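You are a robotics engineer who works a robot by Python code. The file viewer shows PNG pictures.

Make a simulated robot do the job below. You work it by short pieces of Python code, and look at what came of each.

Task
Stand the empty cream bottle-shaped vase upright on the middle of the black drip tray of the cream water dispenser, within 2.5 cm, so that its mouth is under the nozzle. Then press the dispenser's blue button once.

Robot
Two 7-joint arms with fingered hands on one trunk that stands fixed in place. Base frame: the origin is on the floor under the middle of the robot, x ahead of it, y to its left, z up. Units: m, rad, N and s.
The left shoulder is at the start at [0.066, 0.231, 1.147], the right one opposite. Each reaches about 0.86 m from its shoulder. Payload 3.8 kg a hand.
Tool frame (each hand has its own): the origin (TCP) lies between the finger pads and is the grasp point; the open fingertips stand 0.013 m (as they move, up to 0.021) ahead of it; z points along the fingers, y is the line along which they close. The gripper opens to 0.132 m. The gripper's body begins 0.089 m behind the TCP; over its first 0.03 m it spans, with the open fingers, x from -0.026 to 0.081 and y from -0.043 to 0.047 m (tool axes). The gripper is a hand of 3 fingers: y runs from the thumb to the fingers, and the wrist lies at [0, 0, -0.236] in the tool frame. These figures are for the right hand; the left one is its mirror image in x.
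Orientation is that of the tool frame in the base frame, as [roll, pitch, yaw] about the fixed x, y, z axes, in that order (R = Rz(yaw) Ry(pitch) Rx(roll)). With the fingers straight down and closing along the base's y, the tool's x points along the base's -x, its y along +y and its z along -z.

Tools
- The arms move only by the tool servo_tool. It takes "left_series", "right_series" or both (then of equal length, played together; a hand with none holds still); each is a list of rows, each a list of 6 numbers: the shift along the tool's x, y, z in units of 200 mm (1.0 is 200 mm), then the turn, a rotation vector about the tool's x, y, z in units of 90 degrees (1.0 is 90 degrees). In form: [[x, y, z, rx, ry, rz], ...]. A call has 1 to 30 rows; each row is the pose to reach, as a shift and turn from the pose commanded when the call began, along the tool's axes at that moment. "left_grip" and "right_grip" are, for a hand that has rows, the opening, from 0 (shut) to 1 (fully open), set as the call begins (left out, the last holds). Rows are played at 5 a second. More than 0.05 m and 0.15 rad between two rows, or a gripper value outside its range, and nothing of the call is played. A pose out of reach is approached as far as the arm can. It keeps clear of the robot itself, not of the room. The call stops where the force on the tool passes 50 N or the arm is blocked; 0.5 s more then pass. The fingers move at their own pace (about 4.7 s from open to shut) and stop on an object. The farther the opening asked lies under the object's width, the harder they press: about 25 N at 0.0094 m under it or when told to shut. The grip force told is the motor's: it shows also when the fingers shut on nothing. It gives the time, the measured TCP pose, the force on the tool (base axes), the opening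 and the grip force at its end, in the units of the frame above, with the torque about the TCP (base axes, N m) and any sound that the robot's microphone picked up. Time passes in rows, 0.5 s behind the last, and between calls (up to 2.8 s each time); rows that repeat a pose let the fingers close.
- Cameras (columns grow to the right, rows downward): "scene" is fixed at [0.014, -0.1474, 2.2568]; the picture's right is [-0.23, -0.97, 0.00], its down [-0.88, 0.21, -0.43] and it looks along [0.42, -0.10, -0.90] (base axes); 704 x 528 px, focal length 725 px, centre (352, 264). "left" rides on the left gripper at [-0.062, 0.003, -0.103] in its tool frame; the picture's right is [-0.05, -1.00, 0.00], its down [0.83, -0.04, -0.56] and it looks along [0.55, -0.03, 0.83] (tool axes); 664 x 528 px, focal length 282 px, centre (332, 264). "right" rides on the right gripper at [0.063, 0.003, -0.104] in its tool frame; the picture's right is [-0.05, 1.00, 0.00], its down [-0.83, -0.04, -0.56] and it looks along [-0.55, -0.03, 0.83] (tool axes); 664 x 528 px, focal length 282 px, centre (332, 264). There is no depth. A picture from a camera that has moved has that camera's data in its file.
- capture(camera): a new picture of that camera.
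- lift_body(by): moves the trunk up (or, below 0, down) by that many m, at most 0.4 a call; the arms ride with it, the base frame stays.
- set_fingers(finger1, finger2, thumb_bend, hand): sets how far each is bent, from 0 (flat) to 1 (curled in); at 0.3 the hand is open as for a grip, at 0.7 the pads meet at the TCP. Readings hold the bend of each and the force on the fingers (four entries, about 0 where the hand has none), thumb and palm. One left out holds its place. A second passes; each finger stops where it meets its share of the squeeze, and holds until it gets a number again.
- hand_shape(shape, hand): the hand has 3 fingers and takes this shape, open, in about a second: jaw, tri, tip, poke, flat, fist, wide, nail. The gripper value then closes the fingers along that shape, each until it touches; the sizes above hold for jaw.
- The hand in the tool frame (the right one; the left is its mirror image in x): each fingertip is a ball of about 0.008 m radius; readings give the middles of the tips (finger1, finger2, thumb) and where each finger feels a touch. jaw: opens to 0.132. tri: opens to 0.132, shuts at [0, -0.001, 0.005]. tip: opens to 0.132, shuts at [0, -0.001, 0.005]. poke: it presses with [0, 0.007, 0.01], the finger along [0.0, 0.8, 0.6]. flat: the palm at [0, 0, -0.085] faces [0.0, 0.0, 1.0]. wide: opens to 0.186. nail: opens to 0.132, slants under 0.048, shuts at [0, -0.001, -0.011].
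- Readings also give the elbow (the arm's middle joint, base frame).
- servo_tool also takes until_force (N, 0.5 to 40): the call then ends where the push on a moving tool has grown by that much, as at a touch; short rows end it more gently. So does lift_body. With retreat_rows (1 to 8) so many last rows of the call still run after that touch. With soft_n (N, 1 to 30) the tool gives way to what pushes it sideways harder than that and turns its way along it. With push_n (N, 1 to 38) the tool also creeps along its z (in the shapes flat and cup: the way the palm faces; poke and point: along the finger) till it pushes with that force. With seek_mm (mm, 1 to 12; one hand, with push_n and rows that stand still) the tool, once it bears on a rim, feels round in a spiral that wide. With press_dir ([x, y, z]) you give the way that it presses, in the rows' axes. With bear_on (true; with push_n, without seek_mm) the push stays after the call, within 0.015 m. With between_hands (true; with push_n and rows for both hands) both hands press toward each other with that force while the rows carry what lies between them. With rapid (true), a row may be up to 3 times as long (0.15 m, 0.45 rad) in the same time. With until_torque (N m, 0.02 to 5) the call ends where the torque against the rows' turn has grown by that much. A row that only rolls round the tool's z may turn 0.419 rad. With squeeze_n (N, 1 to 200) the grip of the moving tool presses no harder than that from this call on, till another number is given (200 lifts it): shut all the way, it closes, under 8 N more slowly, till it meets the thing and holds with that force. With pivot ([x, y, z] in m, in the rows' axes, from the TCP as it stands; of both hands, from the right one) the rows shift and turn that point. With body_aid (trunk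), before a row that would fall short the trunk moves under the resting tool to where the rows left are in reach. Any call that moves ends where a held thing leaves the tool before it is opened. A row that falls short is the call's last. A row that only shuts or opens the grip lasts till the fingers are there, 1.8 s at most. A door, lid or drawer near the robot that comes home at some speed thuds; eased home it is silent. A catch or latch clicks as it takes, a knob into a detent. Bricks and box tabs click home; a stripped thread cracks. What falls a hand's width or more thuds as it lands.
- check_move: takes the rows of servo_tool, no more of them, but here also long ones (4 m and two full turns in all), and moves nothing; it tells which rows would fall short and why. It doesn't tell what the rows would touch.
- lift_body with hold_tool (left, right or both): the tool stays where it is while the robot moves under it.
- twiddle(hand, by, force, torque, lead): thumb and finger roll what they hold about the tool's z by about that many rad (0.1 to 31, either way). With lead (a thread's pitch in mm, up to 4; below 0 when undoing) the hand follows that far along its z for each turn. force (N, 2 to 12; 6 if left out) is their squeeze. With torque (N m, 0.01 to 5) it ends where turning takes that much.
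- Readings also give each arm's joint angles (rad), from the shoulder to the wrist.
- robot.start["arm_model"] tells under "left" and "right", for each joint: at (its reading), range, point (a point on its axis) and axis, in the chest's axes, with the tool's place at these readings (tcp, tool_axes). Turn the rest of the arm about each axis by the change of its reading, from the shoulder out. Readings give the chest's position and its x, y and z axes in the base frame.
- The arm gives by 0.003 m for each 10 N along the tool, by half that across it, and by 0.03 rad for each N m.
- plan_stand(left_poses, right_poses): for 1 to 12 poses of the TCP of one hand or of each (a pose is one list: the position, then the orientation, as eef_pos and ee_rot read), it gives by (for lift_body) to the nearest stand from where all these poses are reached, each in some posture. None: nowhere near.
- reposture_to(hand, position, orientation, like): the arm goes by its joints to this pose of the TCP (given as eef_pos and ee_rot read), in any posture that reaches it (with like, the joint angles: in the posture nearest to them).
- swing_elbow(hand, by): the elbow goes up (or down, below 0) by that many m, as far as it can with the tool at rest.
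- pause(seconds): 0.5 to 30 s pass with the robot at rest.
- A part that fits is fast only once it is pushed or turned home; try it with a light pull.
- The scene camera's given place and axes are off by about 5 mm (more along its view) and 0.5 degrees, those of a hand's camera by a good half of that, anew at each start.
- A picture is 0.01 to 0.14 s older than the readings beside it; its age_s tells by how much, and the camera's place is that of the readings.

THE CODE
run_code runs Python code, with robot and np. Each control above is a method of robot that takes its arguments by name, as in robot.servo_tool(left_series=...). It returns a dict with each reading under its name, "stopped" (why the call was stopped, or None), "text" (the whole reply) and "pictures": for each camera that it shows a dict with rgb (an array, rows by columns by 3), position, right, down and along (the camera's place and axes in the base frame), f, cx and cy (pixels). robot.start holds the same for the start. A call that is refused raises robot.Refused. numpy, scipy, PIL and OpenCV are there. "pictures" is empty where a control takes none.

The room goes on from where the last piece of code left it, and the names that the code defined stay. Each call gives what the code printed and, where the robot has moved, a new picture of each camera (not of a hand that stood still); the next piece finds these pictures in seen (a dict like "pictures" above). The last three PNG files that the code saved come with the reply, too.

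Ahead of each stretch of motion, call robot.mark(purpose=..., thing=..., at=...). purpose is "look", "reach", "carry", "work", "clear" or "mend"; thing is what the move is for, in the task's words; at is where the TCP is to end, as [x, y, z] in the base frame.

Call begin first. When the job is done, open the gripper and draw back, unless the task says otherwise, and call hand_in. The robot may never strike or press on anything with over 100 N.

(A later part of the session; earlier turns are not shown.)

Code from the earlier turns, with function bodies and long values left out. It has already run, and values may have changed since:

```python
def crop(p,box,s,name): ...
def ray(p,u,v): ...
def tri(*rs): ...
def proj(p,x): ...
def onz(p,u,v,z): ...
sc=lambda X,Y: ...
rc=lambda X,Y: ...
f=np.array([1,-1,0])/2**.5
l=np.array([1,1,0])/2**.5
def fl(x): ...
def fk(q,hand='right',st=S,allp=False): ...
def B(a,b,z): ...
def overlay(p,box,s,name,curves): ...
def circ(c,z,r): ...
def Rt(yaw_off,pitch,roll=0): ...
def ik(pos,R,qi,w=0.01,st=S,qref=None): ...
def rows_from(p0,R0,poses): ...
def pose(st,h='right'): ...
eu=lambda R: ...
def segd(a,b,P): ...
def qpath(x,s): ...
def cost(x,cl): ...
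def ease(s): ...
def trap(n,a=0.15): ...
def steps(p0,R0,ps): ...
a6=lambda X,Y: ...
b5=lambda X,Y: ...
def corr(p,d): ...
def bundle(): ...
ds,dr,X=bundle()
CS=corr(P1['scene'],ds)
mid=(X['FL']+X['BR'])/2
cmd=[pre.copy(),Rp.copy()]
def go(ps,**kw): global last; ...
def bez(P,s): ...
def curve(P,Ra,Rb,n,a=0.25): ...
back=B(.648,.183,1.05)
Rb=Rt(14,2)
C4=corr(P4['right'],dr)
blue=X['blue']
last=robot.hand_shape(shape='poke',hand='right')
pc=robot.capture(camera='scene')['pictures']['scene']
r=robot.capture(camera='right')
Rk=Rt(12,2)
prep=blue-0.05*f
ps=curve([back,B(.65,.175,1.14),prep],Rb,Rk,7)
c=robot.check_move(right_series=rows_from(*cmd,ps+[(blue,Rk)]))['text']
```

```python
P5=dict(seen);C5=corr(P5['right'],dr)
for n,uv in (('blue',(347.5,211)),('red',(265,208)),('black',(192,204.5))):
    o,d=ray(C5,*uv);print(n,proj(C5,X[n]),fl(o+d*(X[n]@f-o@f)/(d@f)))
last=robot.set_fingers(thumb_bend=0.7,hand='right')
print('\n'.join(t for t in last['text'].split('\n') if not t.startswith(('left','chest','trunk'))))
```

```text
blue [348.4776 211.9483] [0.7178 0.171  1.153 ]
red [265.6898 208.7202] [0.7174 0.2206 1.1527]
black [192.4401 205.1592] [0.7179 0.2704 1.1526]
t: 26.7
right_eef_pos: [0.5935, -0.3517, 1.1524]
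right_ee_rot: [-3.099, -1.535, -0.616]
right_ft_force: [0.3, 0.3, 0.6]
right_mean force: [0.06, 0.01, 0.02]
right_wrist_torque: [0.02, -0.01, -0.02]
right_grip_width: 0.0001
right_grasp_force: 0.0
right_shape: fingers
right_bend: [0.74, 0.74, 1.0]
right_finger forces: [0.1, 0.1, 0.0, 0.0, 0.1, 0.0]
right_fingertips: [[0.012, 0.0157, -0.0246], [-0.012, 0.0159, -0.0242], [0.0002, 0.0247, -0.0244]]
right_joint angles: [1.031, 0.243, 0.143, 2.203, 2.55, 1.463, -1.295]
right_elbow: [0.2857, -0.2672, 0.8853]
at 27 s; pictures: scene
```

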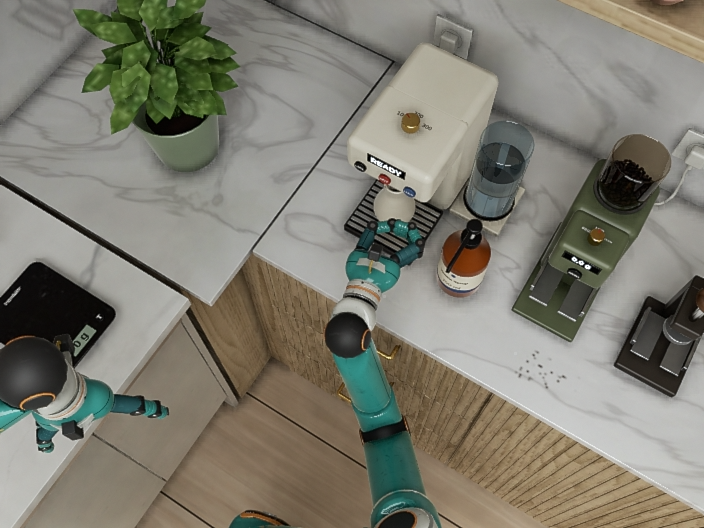

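```python
r=robot.capture(camera='right');crop(r['pictures']['right'],(200,170,640,400),3,'a.png')
pc=robot.capture(camera='scene')['pictures']['scene'];crop(pc,(335,175,495,305),6,'b.png')
c=robot.check_move(right_series=[[0,0,0,0,0,0]])
print((np.array(c['right fingertips at the last pose, as now bent (base frame)'])-cmd[0])@cmd[1])
```

```text
[[ 0.0118  0.0154 -0.0235]
 [-0.0122  0.0154 -0.0226]
 [-0.0002  0.024  -0.0234]]
at 27 s; pictures: scene, a.png, b.png
```

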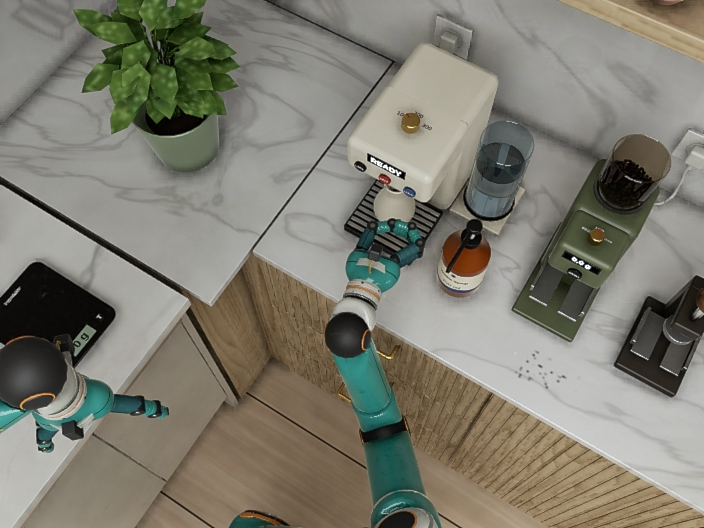

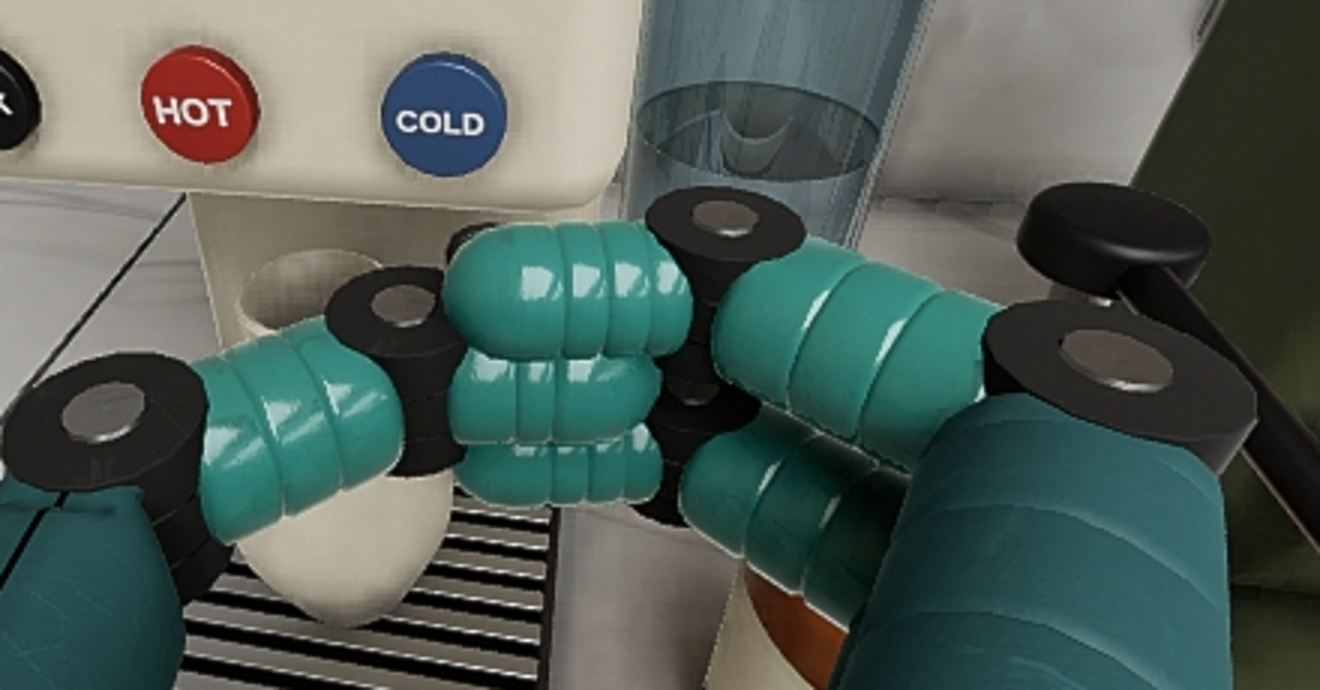

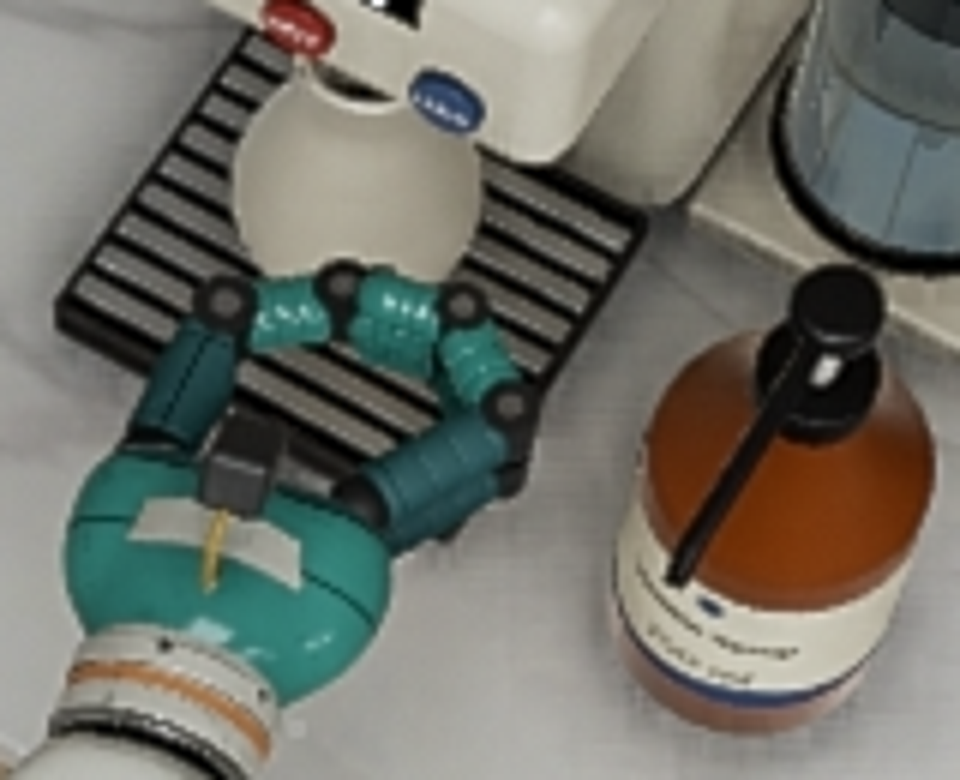

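```python
robot.mark(purpose="mend",thing="dispenser's blue button",at=list(map(float,prep)))
last=robot.set_fingers(finger1=0.42,finger2=0.42,thumb_bend=0.7,hand='right')
print('\n'.join(t for t in last['text'].split('\n') if not t.startswith(('left','chest','trunk'))))
r=robot.capture(camera='right');crop(r['pictures']['right'],(100,100,660,500),2,'a.png')
pc=robot.capture(camera='scene')['pictures']['scene'];crop(pc,(335,175,495,305),6,'b.png')
```

```text
t: 28.0
right_eef_pos: [0.5935, -0.3517, 1.1524]
right_ee_rot: [-3.096, -1.536, -0.618]
right_ft_force: [-1.0, 0.5, -0.2]
right_mean force: [-0.19, -0.18, 0.02]
right_wrist_torque: [-0.01, 0.02, 0.01]
right_grip_width: 0.0001
right_grasp_force: 0.2
right_shape: fingers
right_bend: [0.73, 0.73, 0.95]
right_finger forces: [0.0, 0.0, 0.0, 0.0, 0.0, 0.1]
right_fingertips: [[0.0121, 0.0144, -0.0167], [-0.0125, 0.0147, -0.0179], [-0.0002, 0.0186, -0.0169]]
right_joint angles: [1.033, 0.243, 0.143, 2.203, 2.55, 1.463, -1.295]
right_elbow: [0.2857, -0.2672, 0.8853]
at 28 s; pictures: scene, a.png, b.png
```

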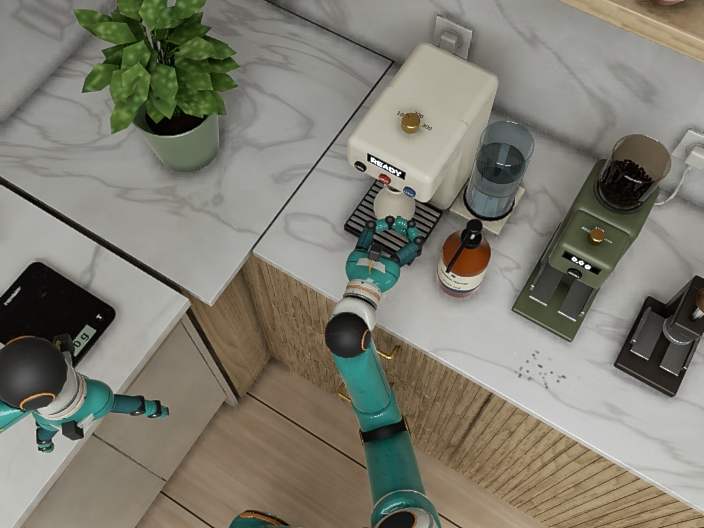

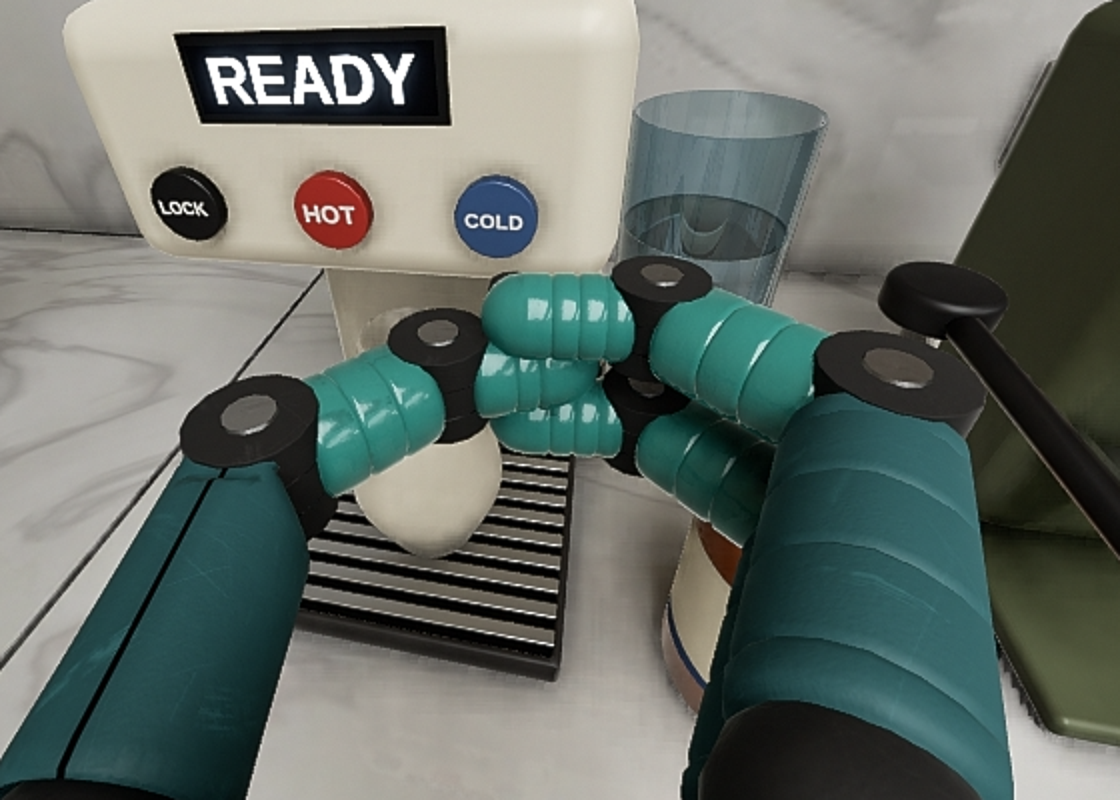

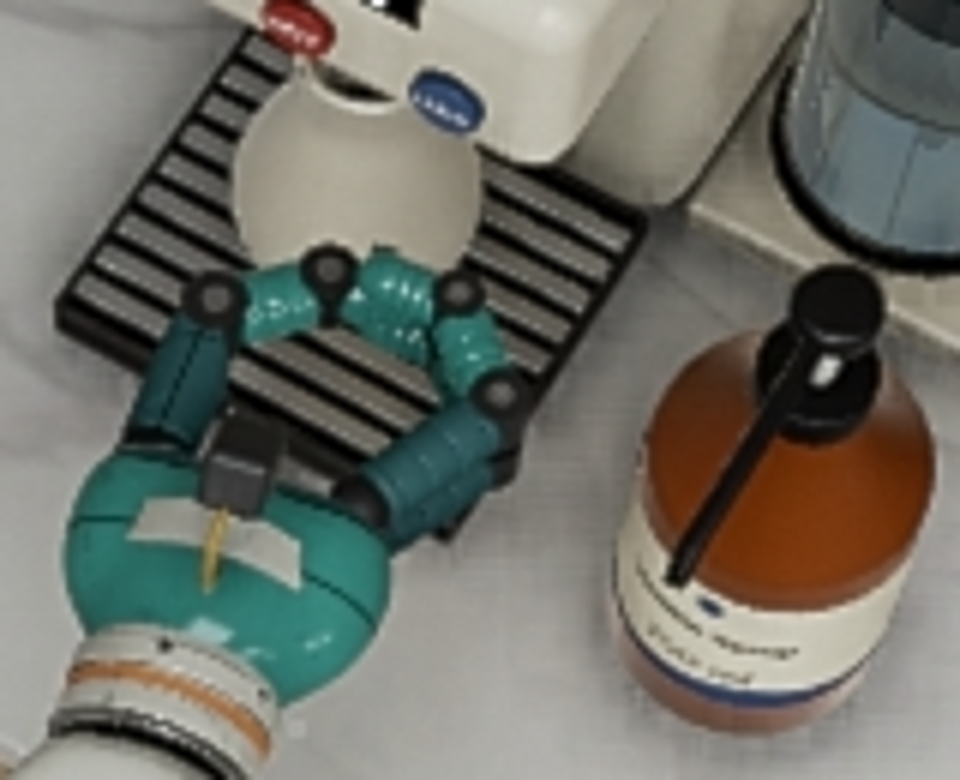

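```python
def tips():
    c=robot.check_move(right_series=[[0,0,0,0,0,0]])
    return (np.array(c['right fingertips at the last pose, as now bent (base frame)'])-cmd[0])@cmd[1]
print(tips())
```

```text
[[ 0.012   0.0132 -0.0165]
 [-0.012   0.0146 -0.016 ]
 [ 0.0001  0.0185 -0.0151]]
at 28 s; pictures: scene
```

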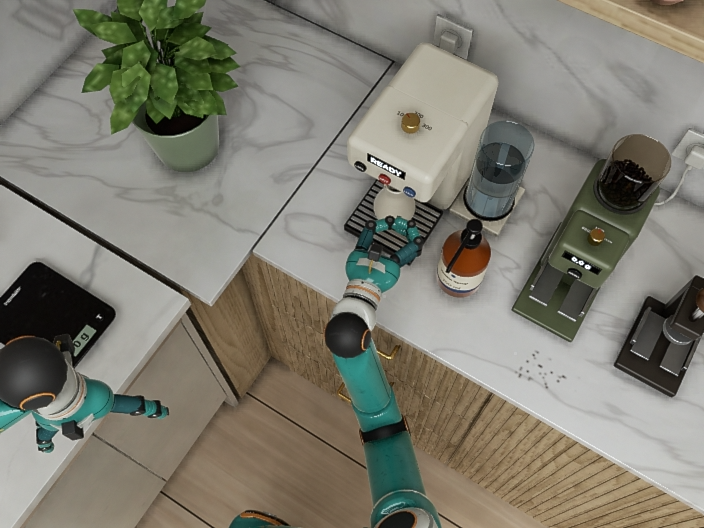

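```python
def show(): print('\n'.join(t for t in last['text'].split('\n') if not t.startswith(('left','chest','trunk'))))
last=robot.hand_shape(shape='jaw',hand='right');show()
r=robot.capture(camera='right');crop(r['pictures']['right'],(0,100,660,528),2,'a.png')
```

```text
t: 28.9
right_eef_pos: [0.5935, -0.3517, 1.1524]
right_ee_rot: [-3.096, -1.536, -0.616]
right_ft_force: [0.2, 0.8, -0.2]
right_wrist_torque: [0.01, -0.02, -0.01]
right_grip_width: 0.1312
right_grasp_force: 0.0
right_shape: jaw
right_bend: [0.31, 0.31, 0.31]
right_finger forces: [0.0, 0.1, 0.0, 0.1, 0.0, 0.1]
right_fingertips: [[0.012, 0.0714, 0.0058], [-0.0123, 0.0719, 0.0067], [0.0008, -0.0723, 0.0063]]
right_joint angles: [1.033, 0.243, 0.143, 2.203, 2.55, 1.463, -1.295]
right_elbow: [0.2857, -0.2672, 0.8853]
at 29 s; pictures: scene, right, a.png
```

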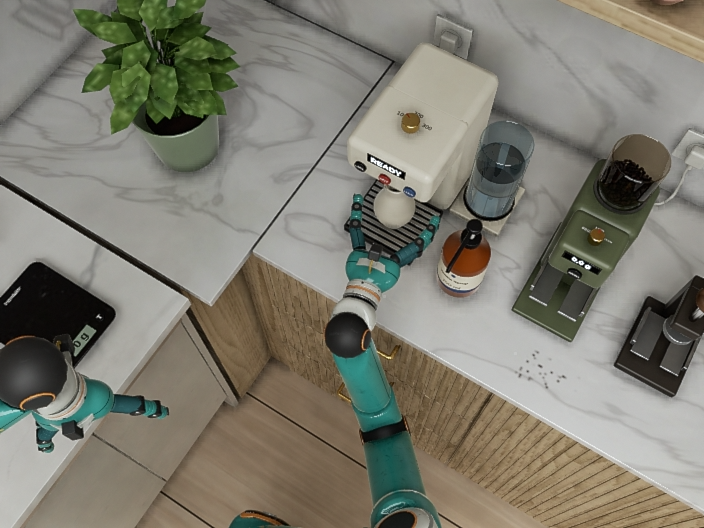

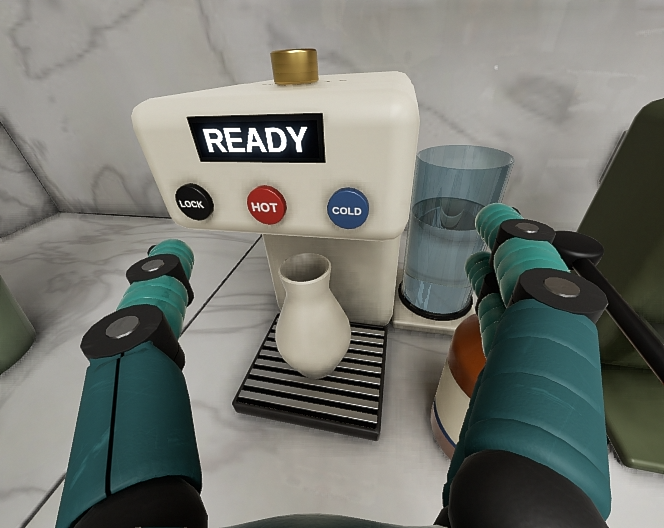

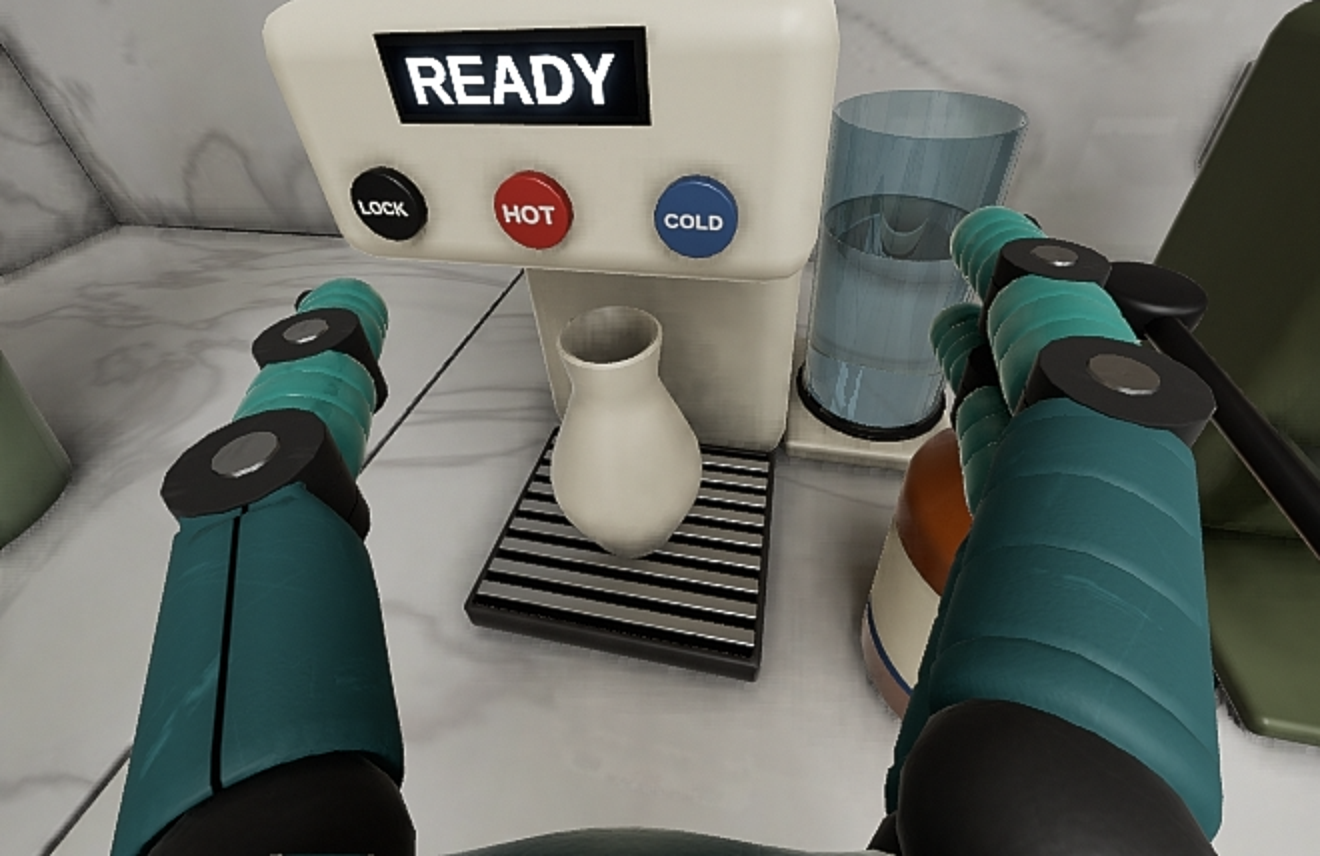

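```python
for uv in ((409,222),(414,160)):
    o,d=ray(C5,*uv);print('head edge',fl(o+d*(.738-o@f)/(d@f)))
robot.mark(purpose="reach",thing="dispenser's blue button",at=list(map(float,prep)))
last=robot.set_fingers(finger1=0.4,finger2=0.4,thumb_bend=0.7,hand='right');show()
r=robot.capture(camera='right');crop(r['pictures']['right'],(0,100,660,528),2,'a.png')
pc=robot.capture(camera='scene')['pictures']['scene'];crop(pc,(335,175,495,305),6,'b.png')
```

```text
head edge [0.738  0.1358 1.1378]
head edge [0.738  0.1371 1.1755]
t: 30.2
right_eef_pos: [0.5935, -0.3517, 1.1524]
right_ee_rot: [-3.095, -1.534, -0.617]
right_ft_force: [-1.5, -0.4, 1.0]
right_mean force: [0.14, 0.09, 0.05]
right_wrist_torque: [0.05, 0.04, -0.02]
right_grip_width: 0.0806
right_grasp_force: 0.1
right_shape: fingers
right_bend: [0.37, 0.34, 0.33]
right_finger forces: [0.0, 0.0, 0.1, 0.1, 0.1, 0.0]
right_fingertips: [[0.0121, 0.0631, 0.0058], [-0.012, 0.0675, 0.0062], [0.0007, -0.0311, 0.0124]]
right_joint angles: [1.033, 0.243, 0.143, 2.203, 2.55, 1.463, -1.295]
right_elbow: [0.2857, -0.2672, 0.8853]
at 30 s; pictures: scene, right, a.png, b.png
```

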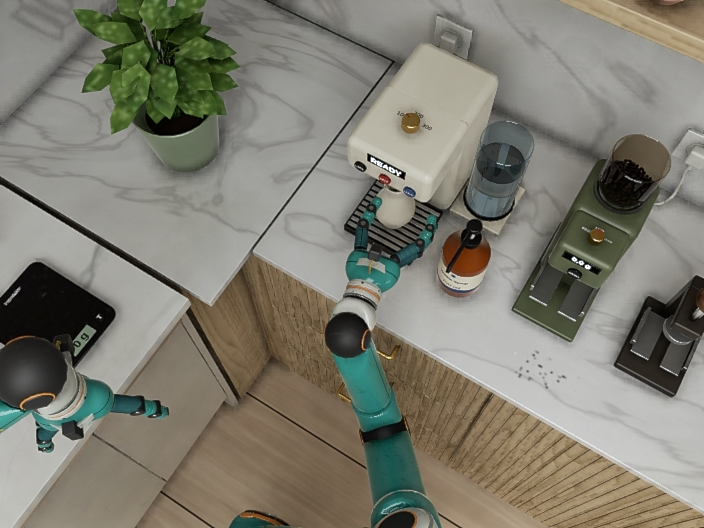

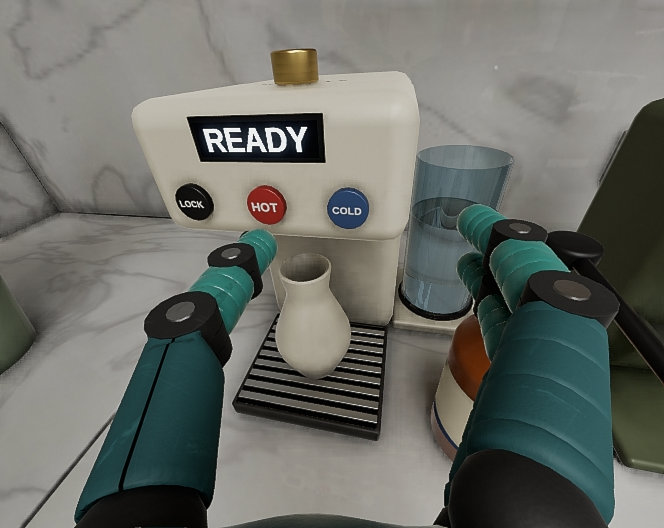

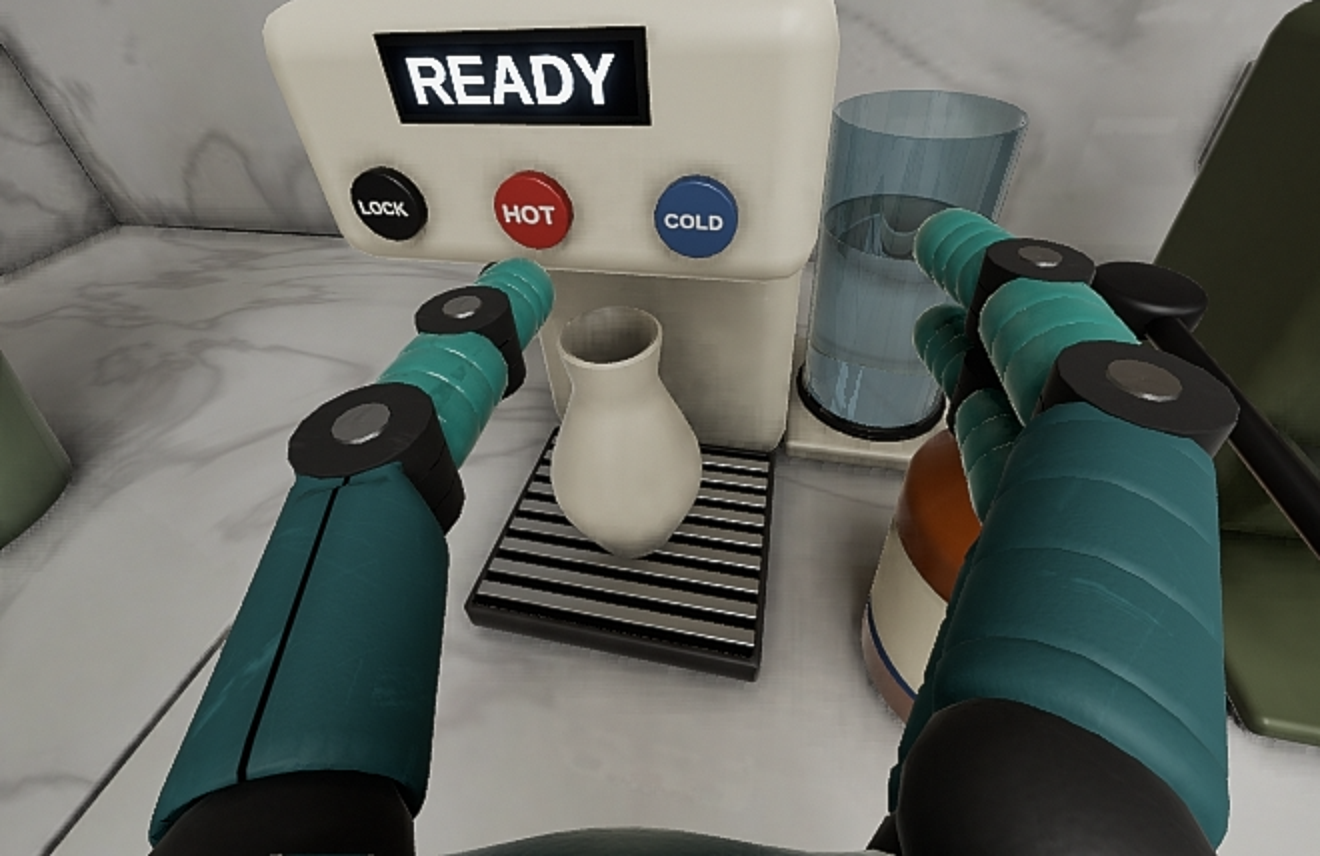

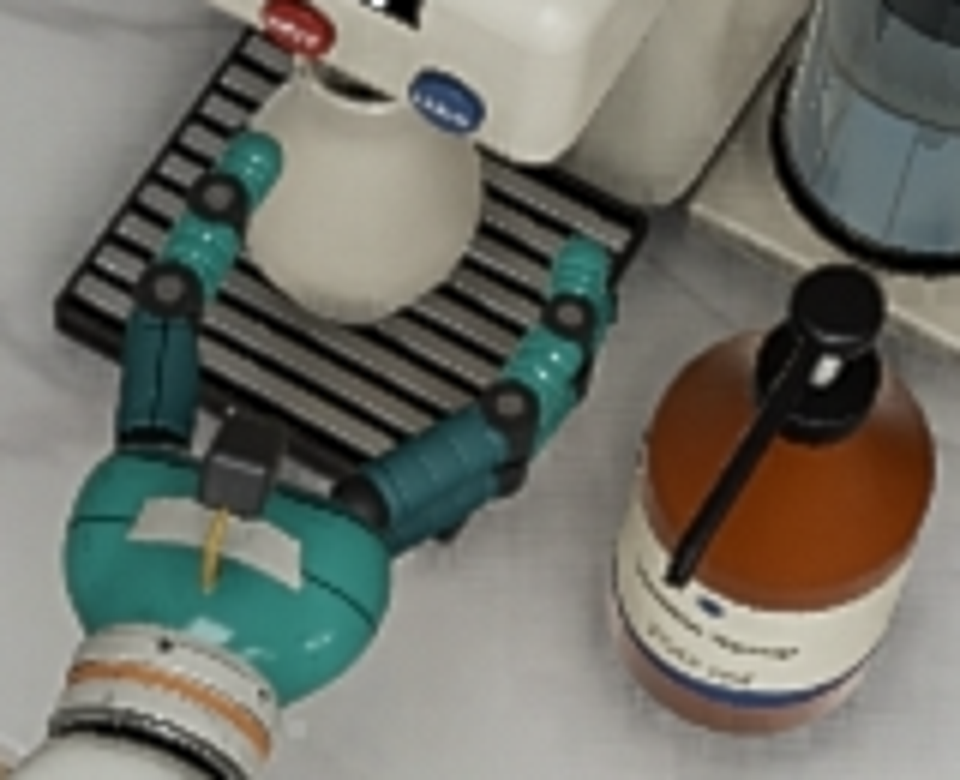

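```python
Rk2=Rt(8,2)
near=prep+0.015*f-0.009*l
robot.mark(purpose="reach",thing="dispenser's blue button",at=list(map(float,near)))
go(curve([prep,near],Rk,Rk2,4))
pm,Rm=pose(last)
for t in last['right_fingertips']: print(fl(pm+Rm@np.array(t)))
```

```text
stopped: None
t: 31.5
right_eef_pos: [0.5967, -0.3686, 1.153]
right_ee_rot: [-3.077, -1.534, -0.708]
right_ft_force: [-0.5, -0.4, -0.4]
right_wrist_torque: [-0.04, -0.02, -0.02]
right_grip_width: 0.0539
right_grasp_force: 0.1
right_shape: fingers
right_bend: [0.4, 0.4, 0.7]
right_finger forces: [0.0, 0.0, 0.0, 0.0, 0.0, 0.1]
right_fingertips: [[0.012, 0.058, 0.0055], [-0.0126, 0.0582, 0.0059], [0.0, -0.0103, 0.0045]]
right_joint angles: [1.047, 0.251, 0.152, 2.152, 2.487, 1.452, -1.265]
right_elbow: [0.2888, -0.2669, 0.8879]
right joints allow a turn about the tool's z of: [4.887, -2.269]
fl [0.6826 0.1613 1.153 ] aim [0.6828 0.1614 1.1524]
[0.6967 0.1047 1.1647]
[0.6962 0.1045 1.1401]
[0.6856 0.1721 1.1529]
at 31 s; pictures: scene, right
```

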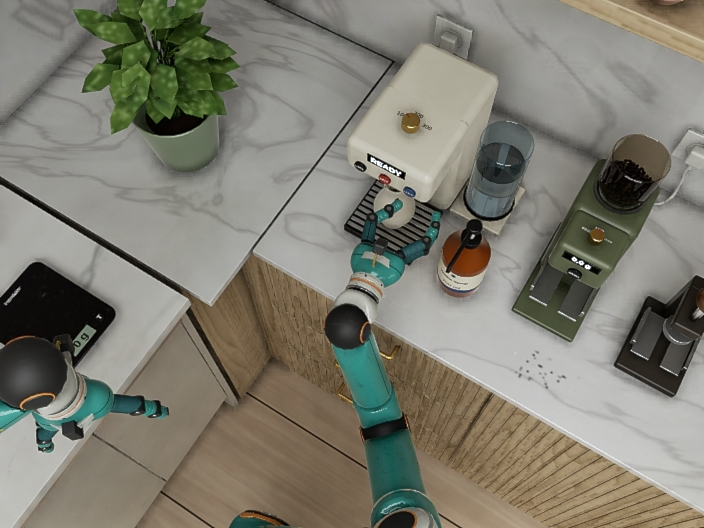

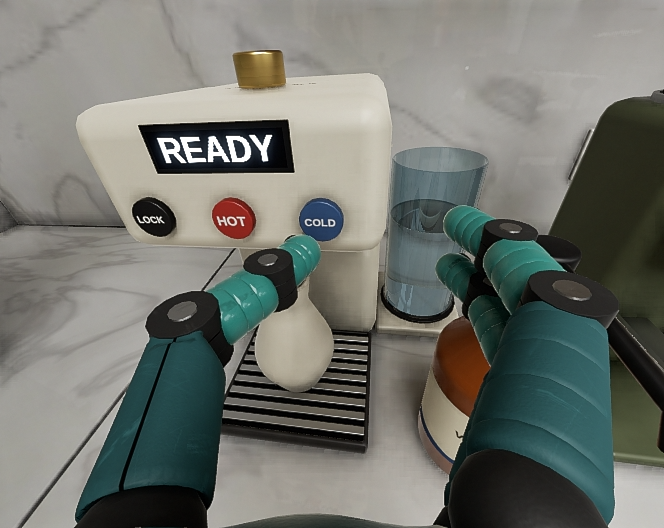

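```python
P6=dict(seen)
ds_=[.005,.010,.015,.020,.023,.025,.0265,.028,.0295,.031,.0325,.034,.0355,.037]
ps=[(near+d*f-0.001*l*min(1,d/.02),Rk2) for d in ds_]
ps+=[(ps[-1][0]-d*f,Rk2) for d in (.008,.02,.032)]
c=robot.check_move(right_series=rows_from(*cmd,ps))['text'];print(c)
if c.startswith('every'):
    robot.mark(purpose="work",thing="dispenser's blue button",at=list(map(float,near+.028*f)))
    go(ps,until_force=8.0,retreat_rows=3)
    for k,p in last['pictures'].items():
        if k=='right': crop(p,(60,40,520,460),2,'a.png')
```

```text
every row is in reach
right fingertips at the last pose, as now bent (base frame): [[0.57, -0.422, 1.164], [0.57, -0.422, 1.14], [0.611, -0.368, 1.152]]
stopped: None
t: 34.8
right_eef_pos: [0.591, -0.3656, 1.1528]
right_ee_rot: [-3.089, -1.535, -0.695]
right_ft_force: [0.3, -0.5, 0.3]
right_wrist_torque: [-0.03, -0.04, 0.02]
right_grip_width: 0.0528
right_grasp_force: 0.2
right_shape: fingers
right_bend: [0.4, 0.4, 0.7]
right_finger forces: [0.0, 0.1, 0.1, 0.0, 0.0, 0.0]
right_fingertips: [[0.012, 0.058, 0.0055], [-0.0126, 0.0582, 0.0059], [0.0011, -0.0084, 0.0039]]
right_joint angles: [1.042, 0.243, 0.141, 2.175, 2.478, 1.468, -1.272]
right_elbow: [0.2871, -0.2691, 0.887]
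right joints allow a turn about the tool's z of: [4.887, -2.269]
a touch in row 9; it went on from row 15
heard: click
fl [0.6764 0.1594 1.1528] aim [0.6878 0.1604 1.1524]
at 35 s; pictures: scene, right
```

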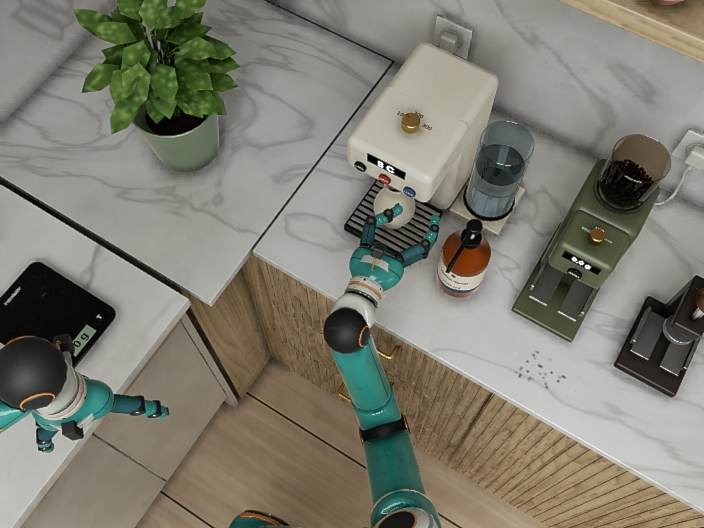

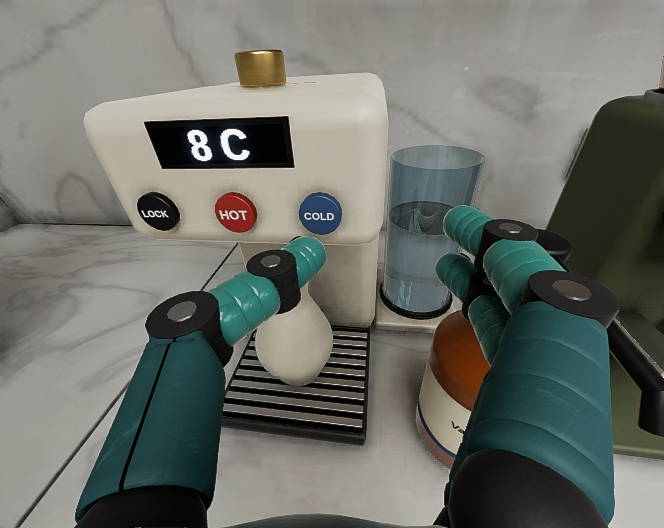

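```python
cmd[0]=pose(last)[0];cmd[1]=Rk2
end=B(.575,.185,1.125)
ps=curve([cmd[0],B(.63,.18,1.152),end],Rk2,Rk2,7)
c=robot.check_move(right_series=rows_from(*cmd,ps))['text'];print(c)
if c.startswith('every'):
    robot.mark(purpose="clear",thing="dispenser's blue button",at=list(map(float,end)))
    go(ps,right_grip=1.0)
    r=robot.capture(camera='right');crop(r['pictures']['right'],(170,50,470,350),3,'a.png')
```

```text
every row is in reach
right fingertips at the last pose, as now bent (base frame): [[0.508, -0.324, 1.137], [0.508, -0.324, 1.113], [0.547, -0.269, 1.125]]
stopped: None
t: 36.6
right_eef_pos: [0.5381, -0.2757, 1.1253]
right_ee_rot: [-3.077, -1.533, -0.708]
right_ft_force: [0.6, -0.6, 0.1]
right_wrist_torque: [0.02, 0.01, -0.03]
right_grip_width: 0.1317
right_grasp_force: 0.0
right_shape: jaw
right_bend: [0.3, 0.3, 0.3]
right_finger forces: [0.1, 0.1, 0.0, 0.0, 0.0, 0.0]
right_fingertips: [[0.0119, 0.0745, 0.0055], [-0.012, 0.0735, 0.0039], [0.0001, -0.075, 0.0036]]
right_joint angles: [0.962, 0.08, -0.136, 2.306, 2.183, 1.58, -1.236]
right_elbow: [0.2594, -0.2141, 0.8618]
right joints allow a turn about the tool's z of: [1.92, -2.094]
fl [0.5754 0.1855 1.1253] aim [0.575 0.185 1.125]
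at 37 s; pictures: scene, right, a.png
```

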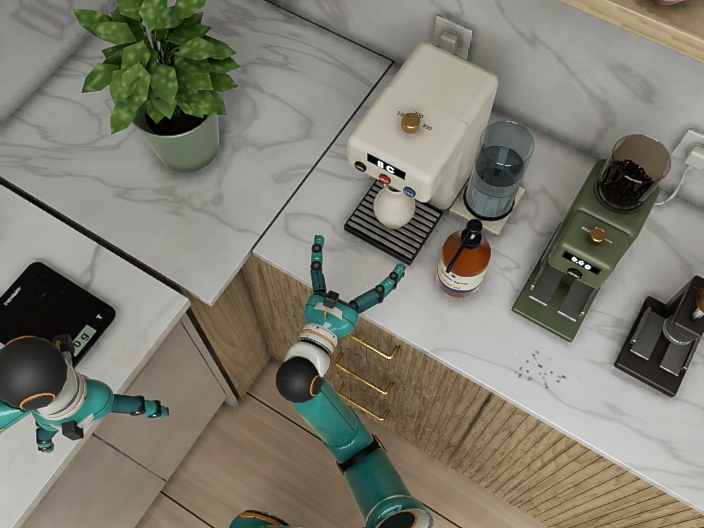

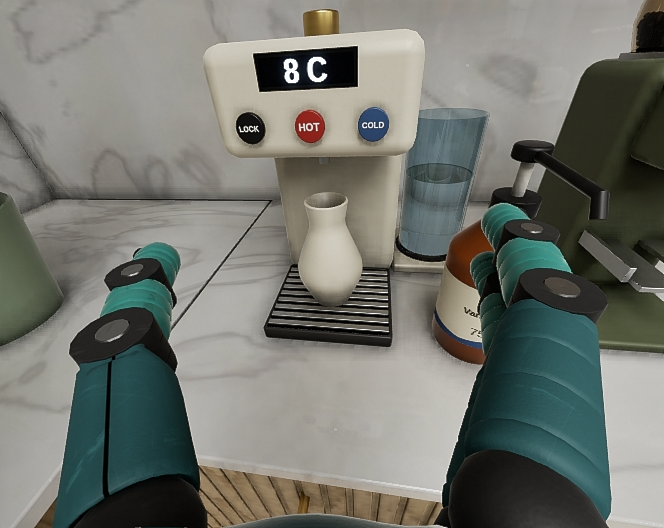

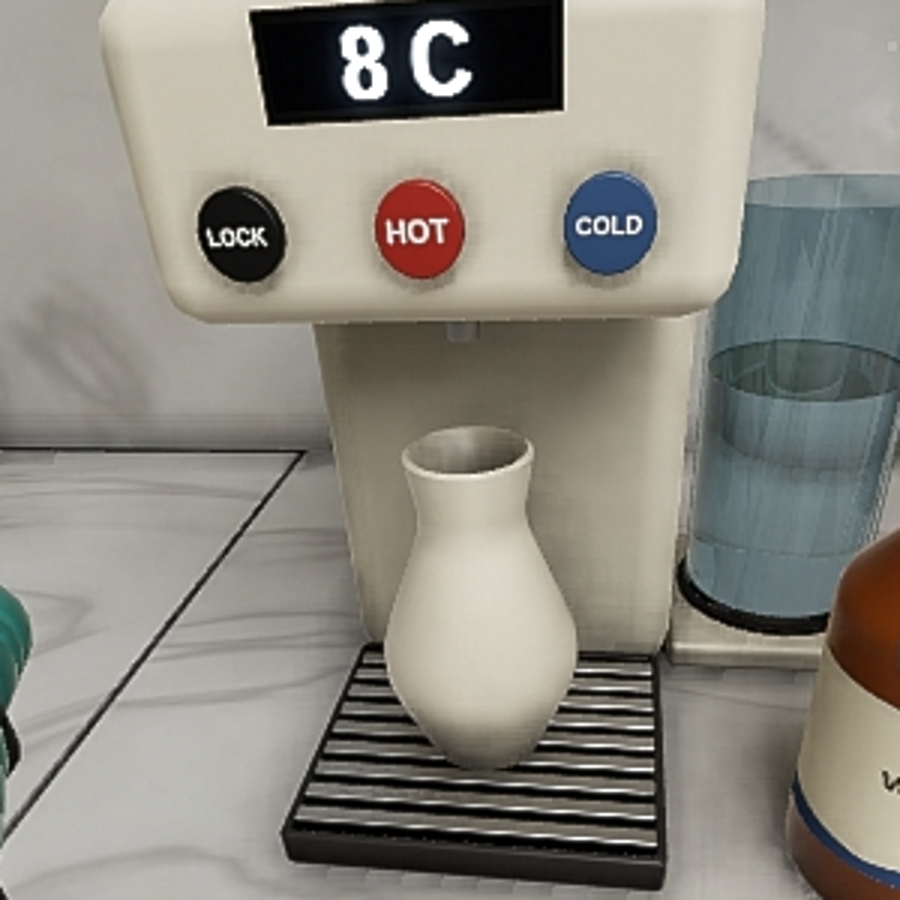

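```python
C7=corr(seen['right'],dr)
m,e=tri(ray(C7,170+468/3,50+453/3),ray(C4,318.5,146),ray(C5,305.3,268.5));print('mouth',fl(m),e,'offset from middle',np.linalg.norm((m-mid)[:2]))
last=robot.pause(seconds=6);print([t for t in last['text'].split('\n') if 'heard' in t])
r=robot.capture(camera='right');crop(r['pictures']['right'],(170,20,510,370),3,'a.png')
```

```text
mouth [0.7753 0.2224 1.0655] [np.float64(0.0001598335153925252), np.float64(0.0003081358229282664), np.float64(0.0002403419819402476)] offset from middle 0.0034093992889841053
[]
at 43 s; pictures: scene, a.png
```

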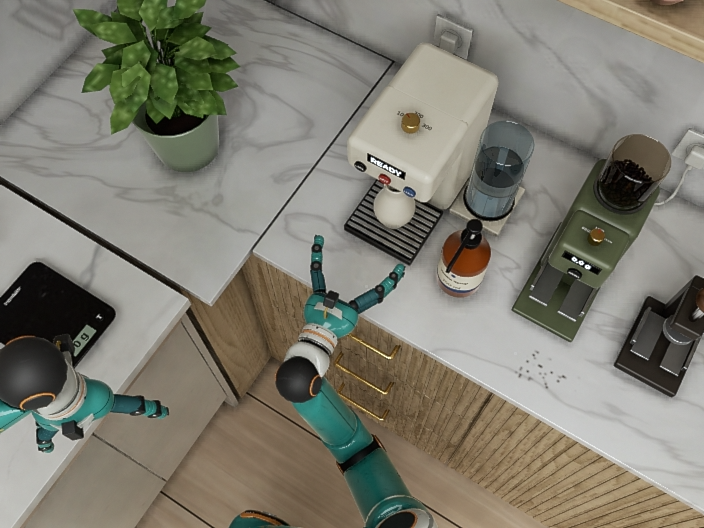

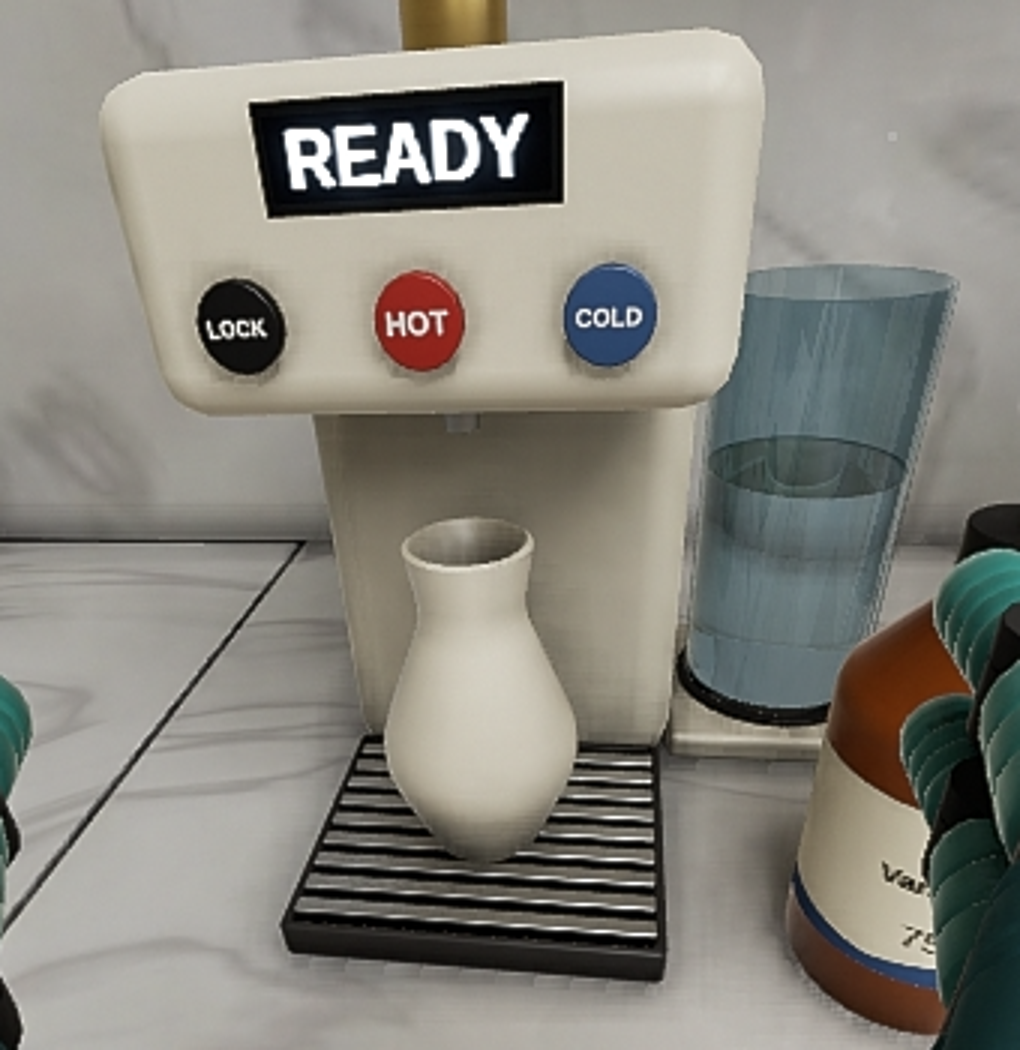

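Request:
hand_in()

```text
Handed in.
```

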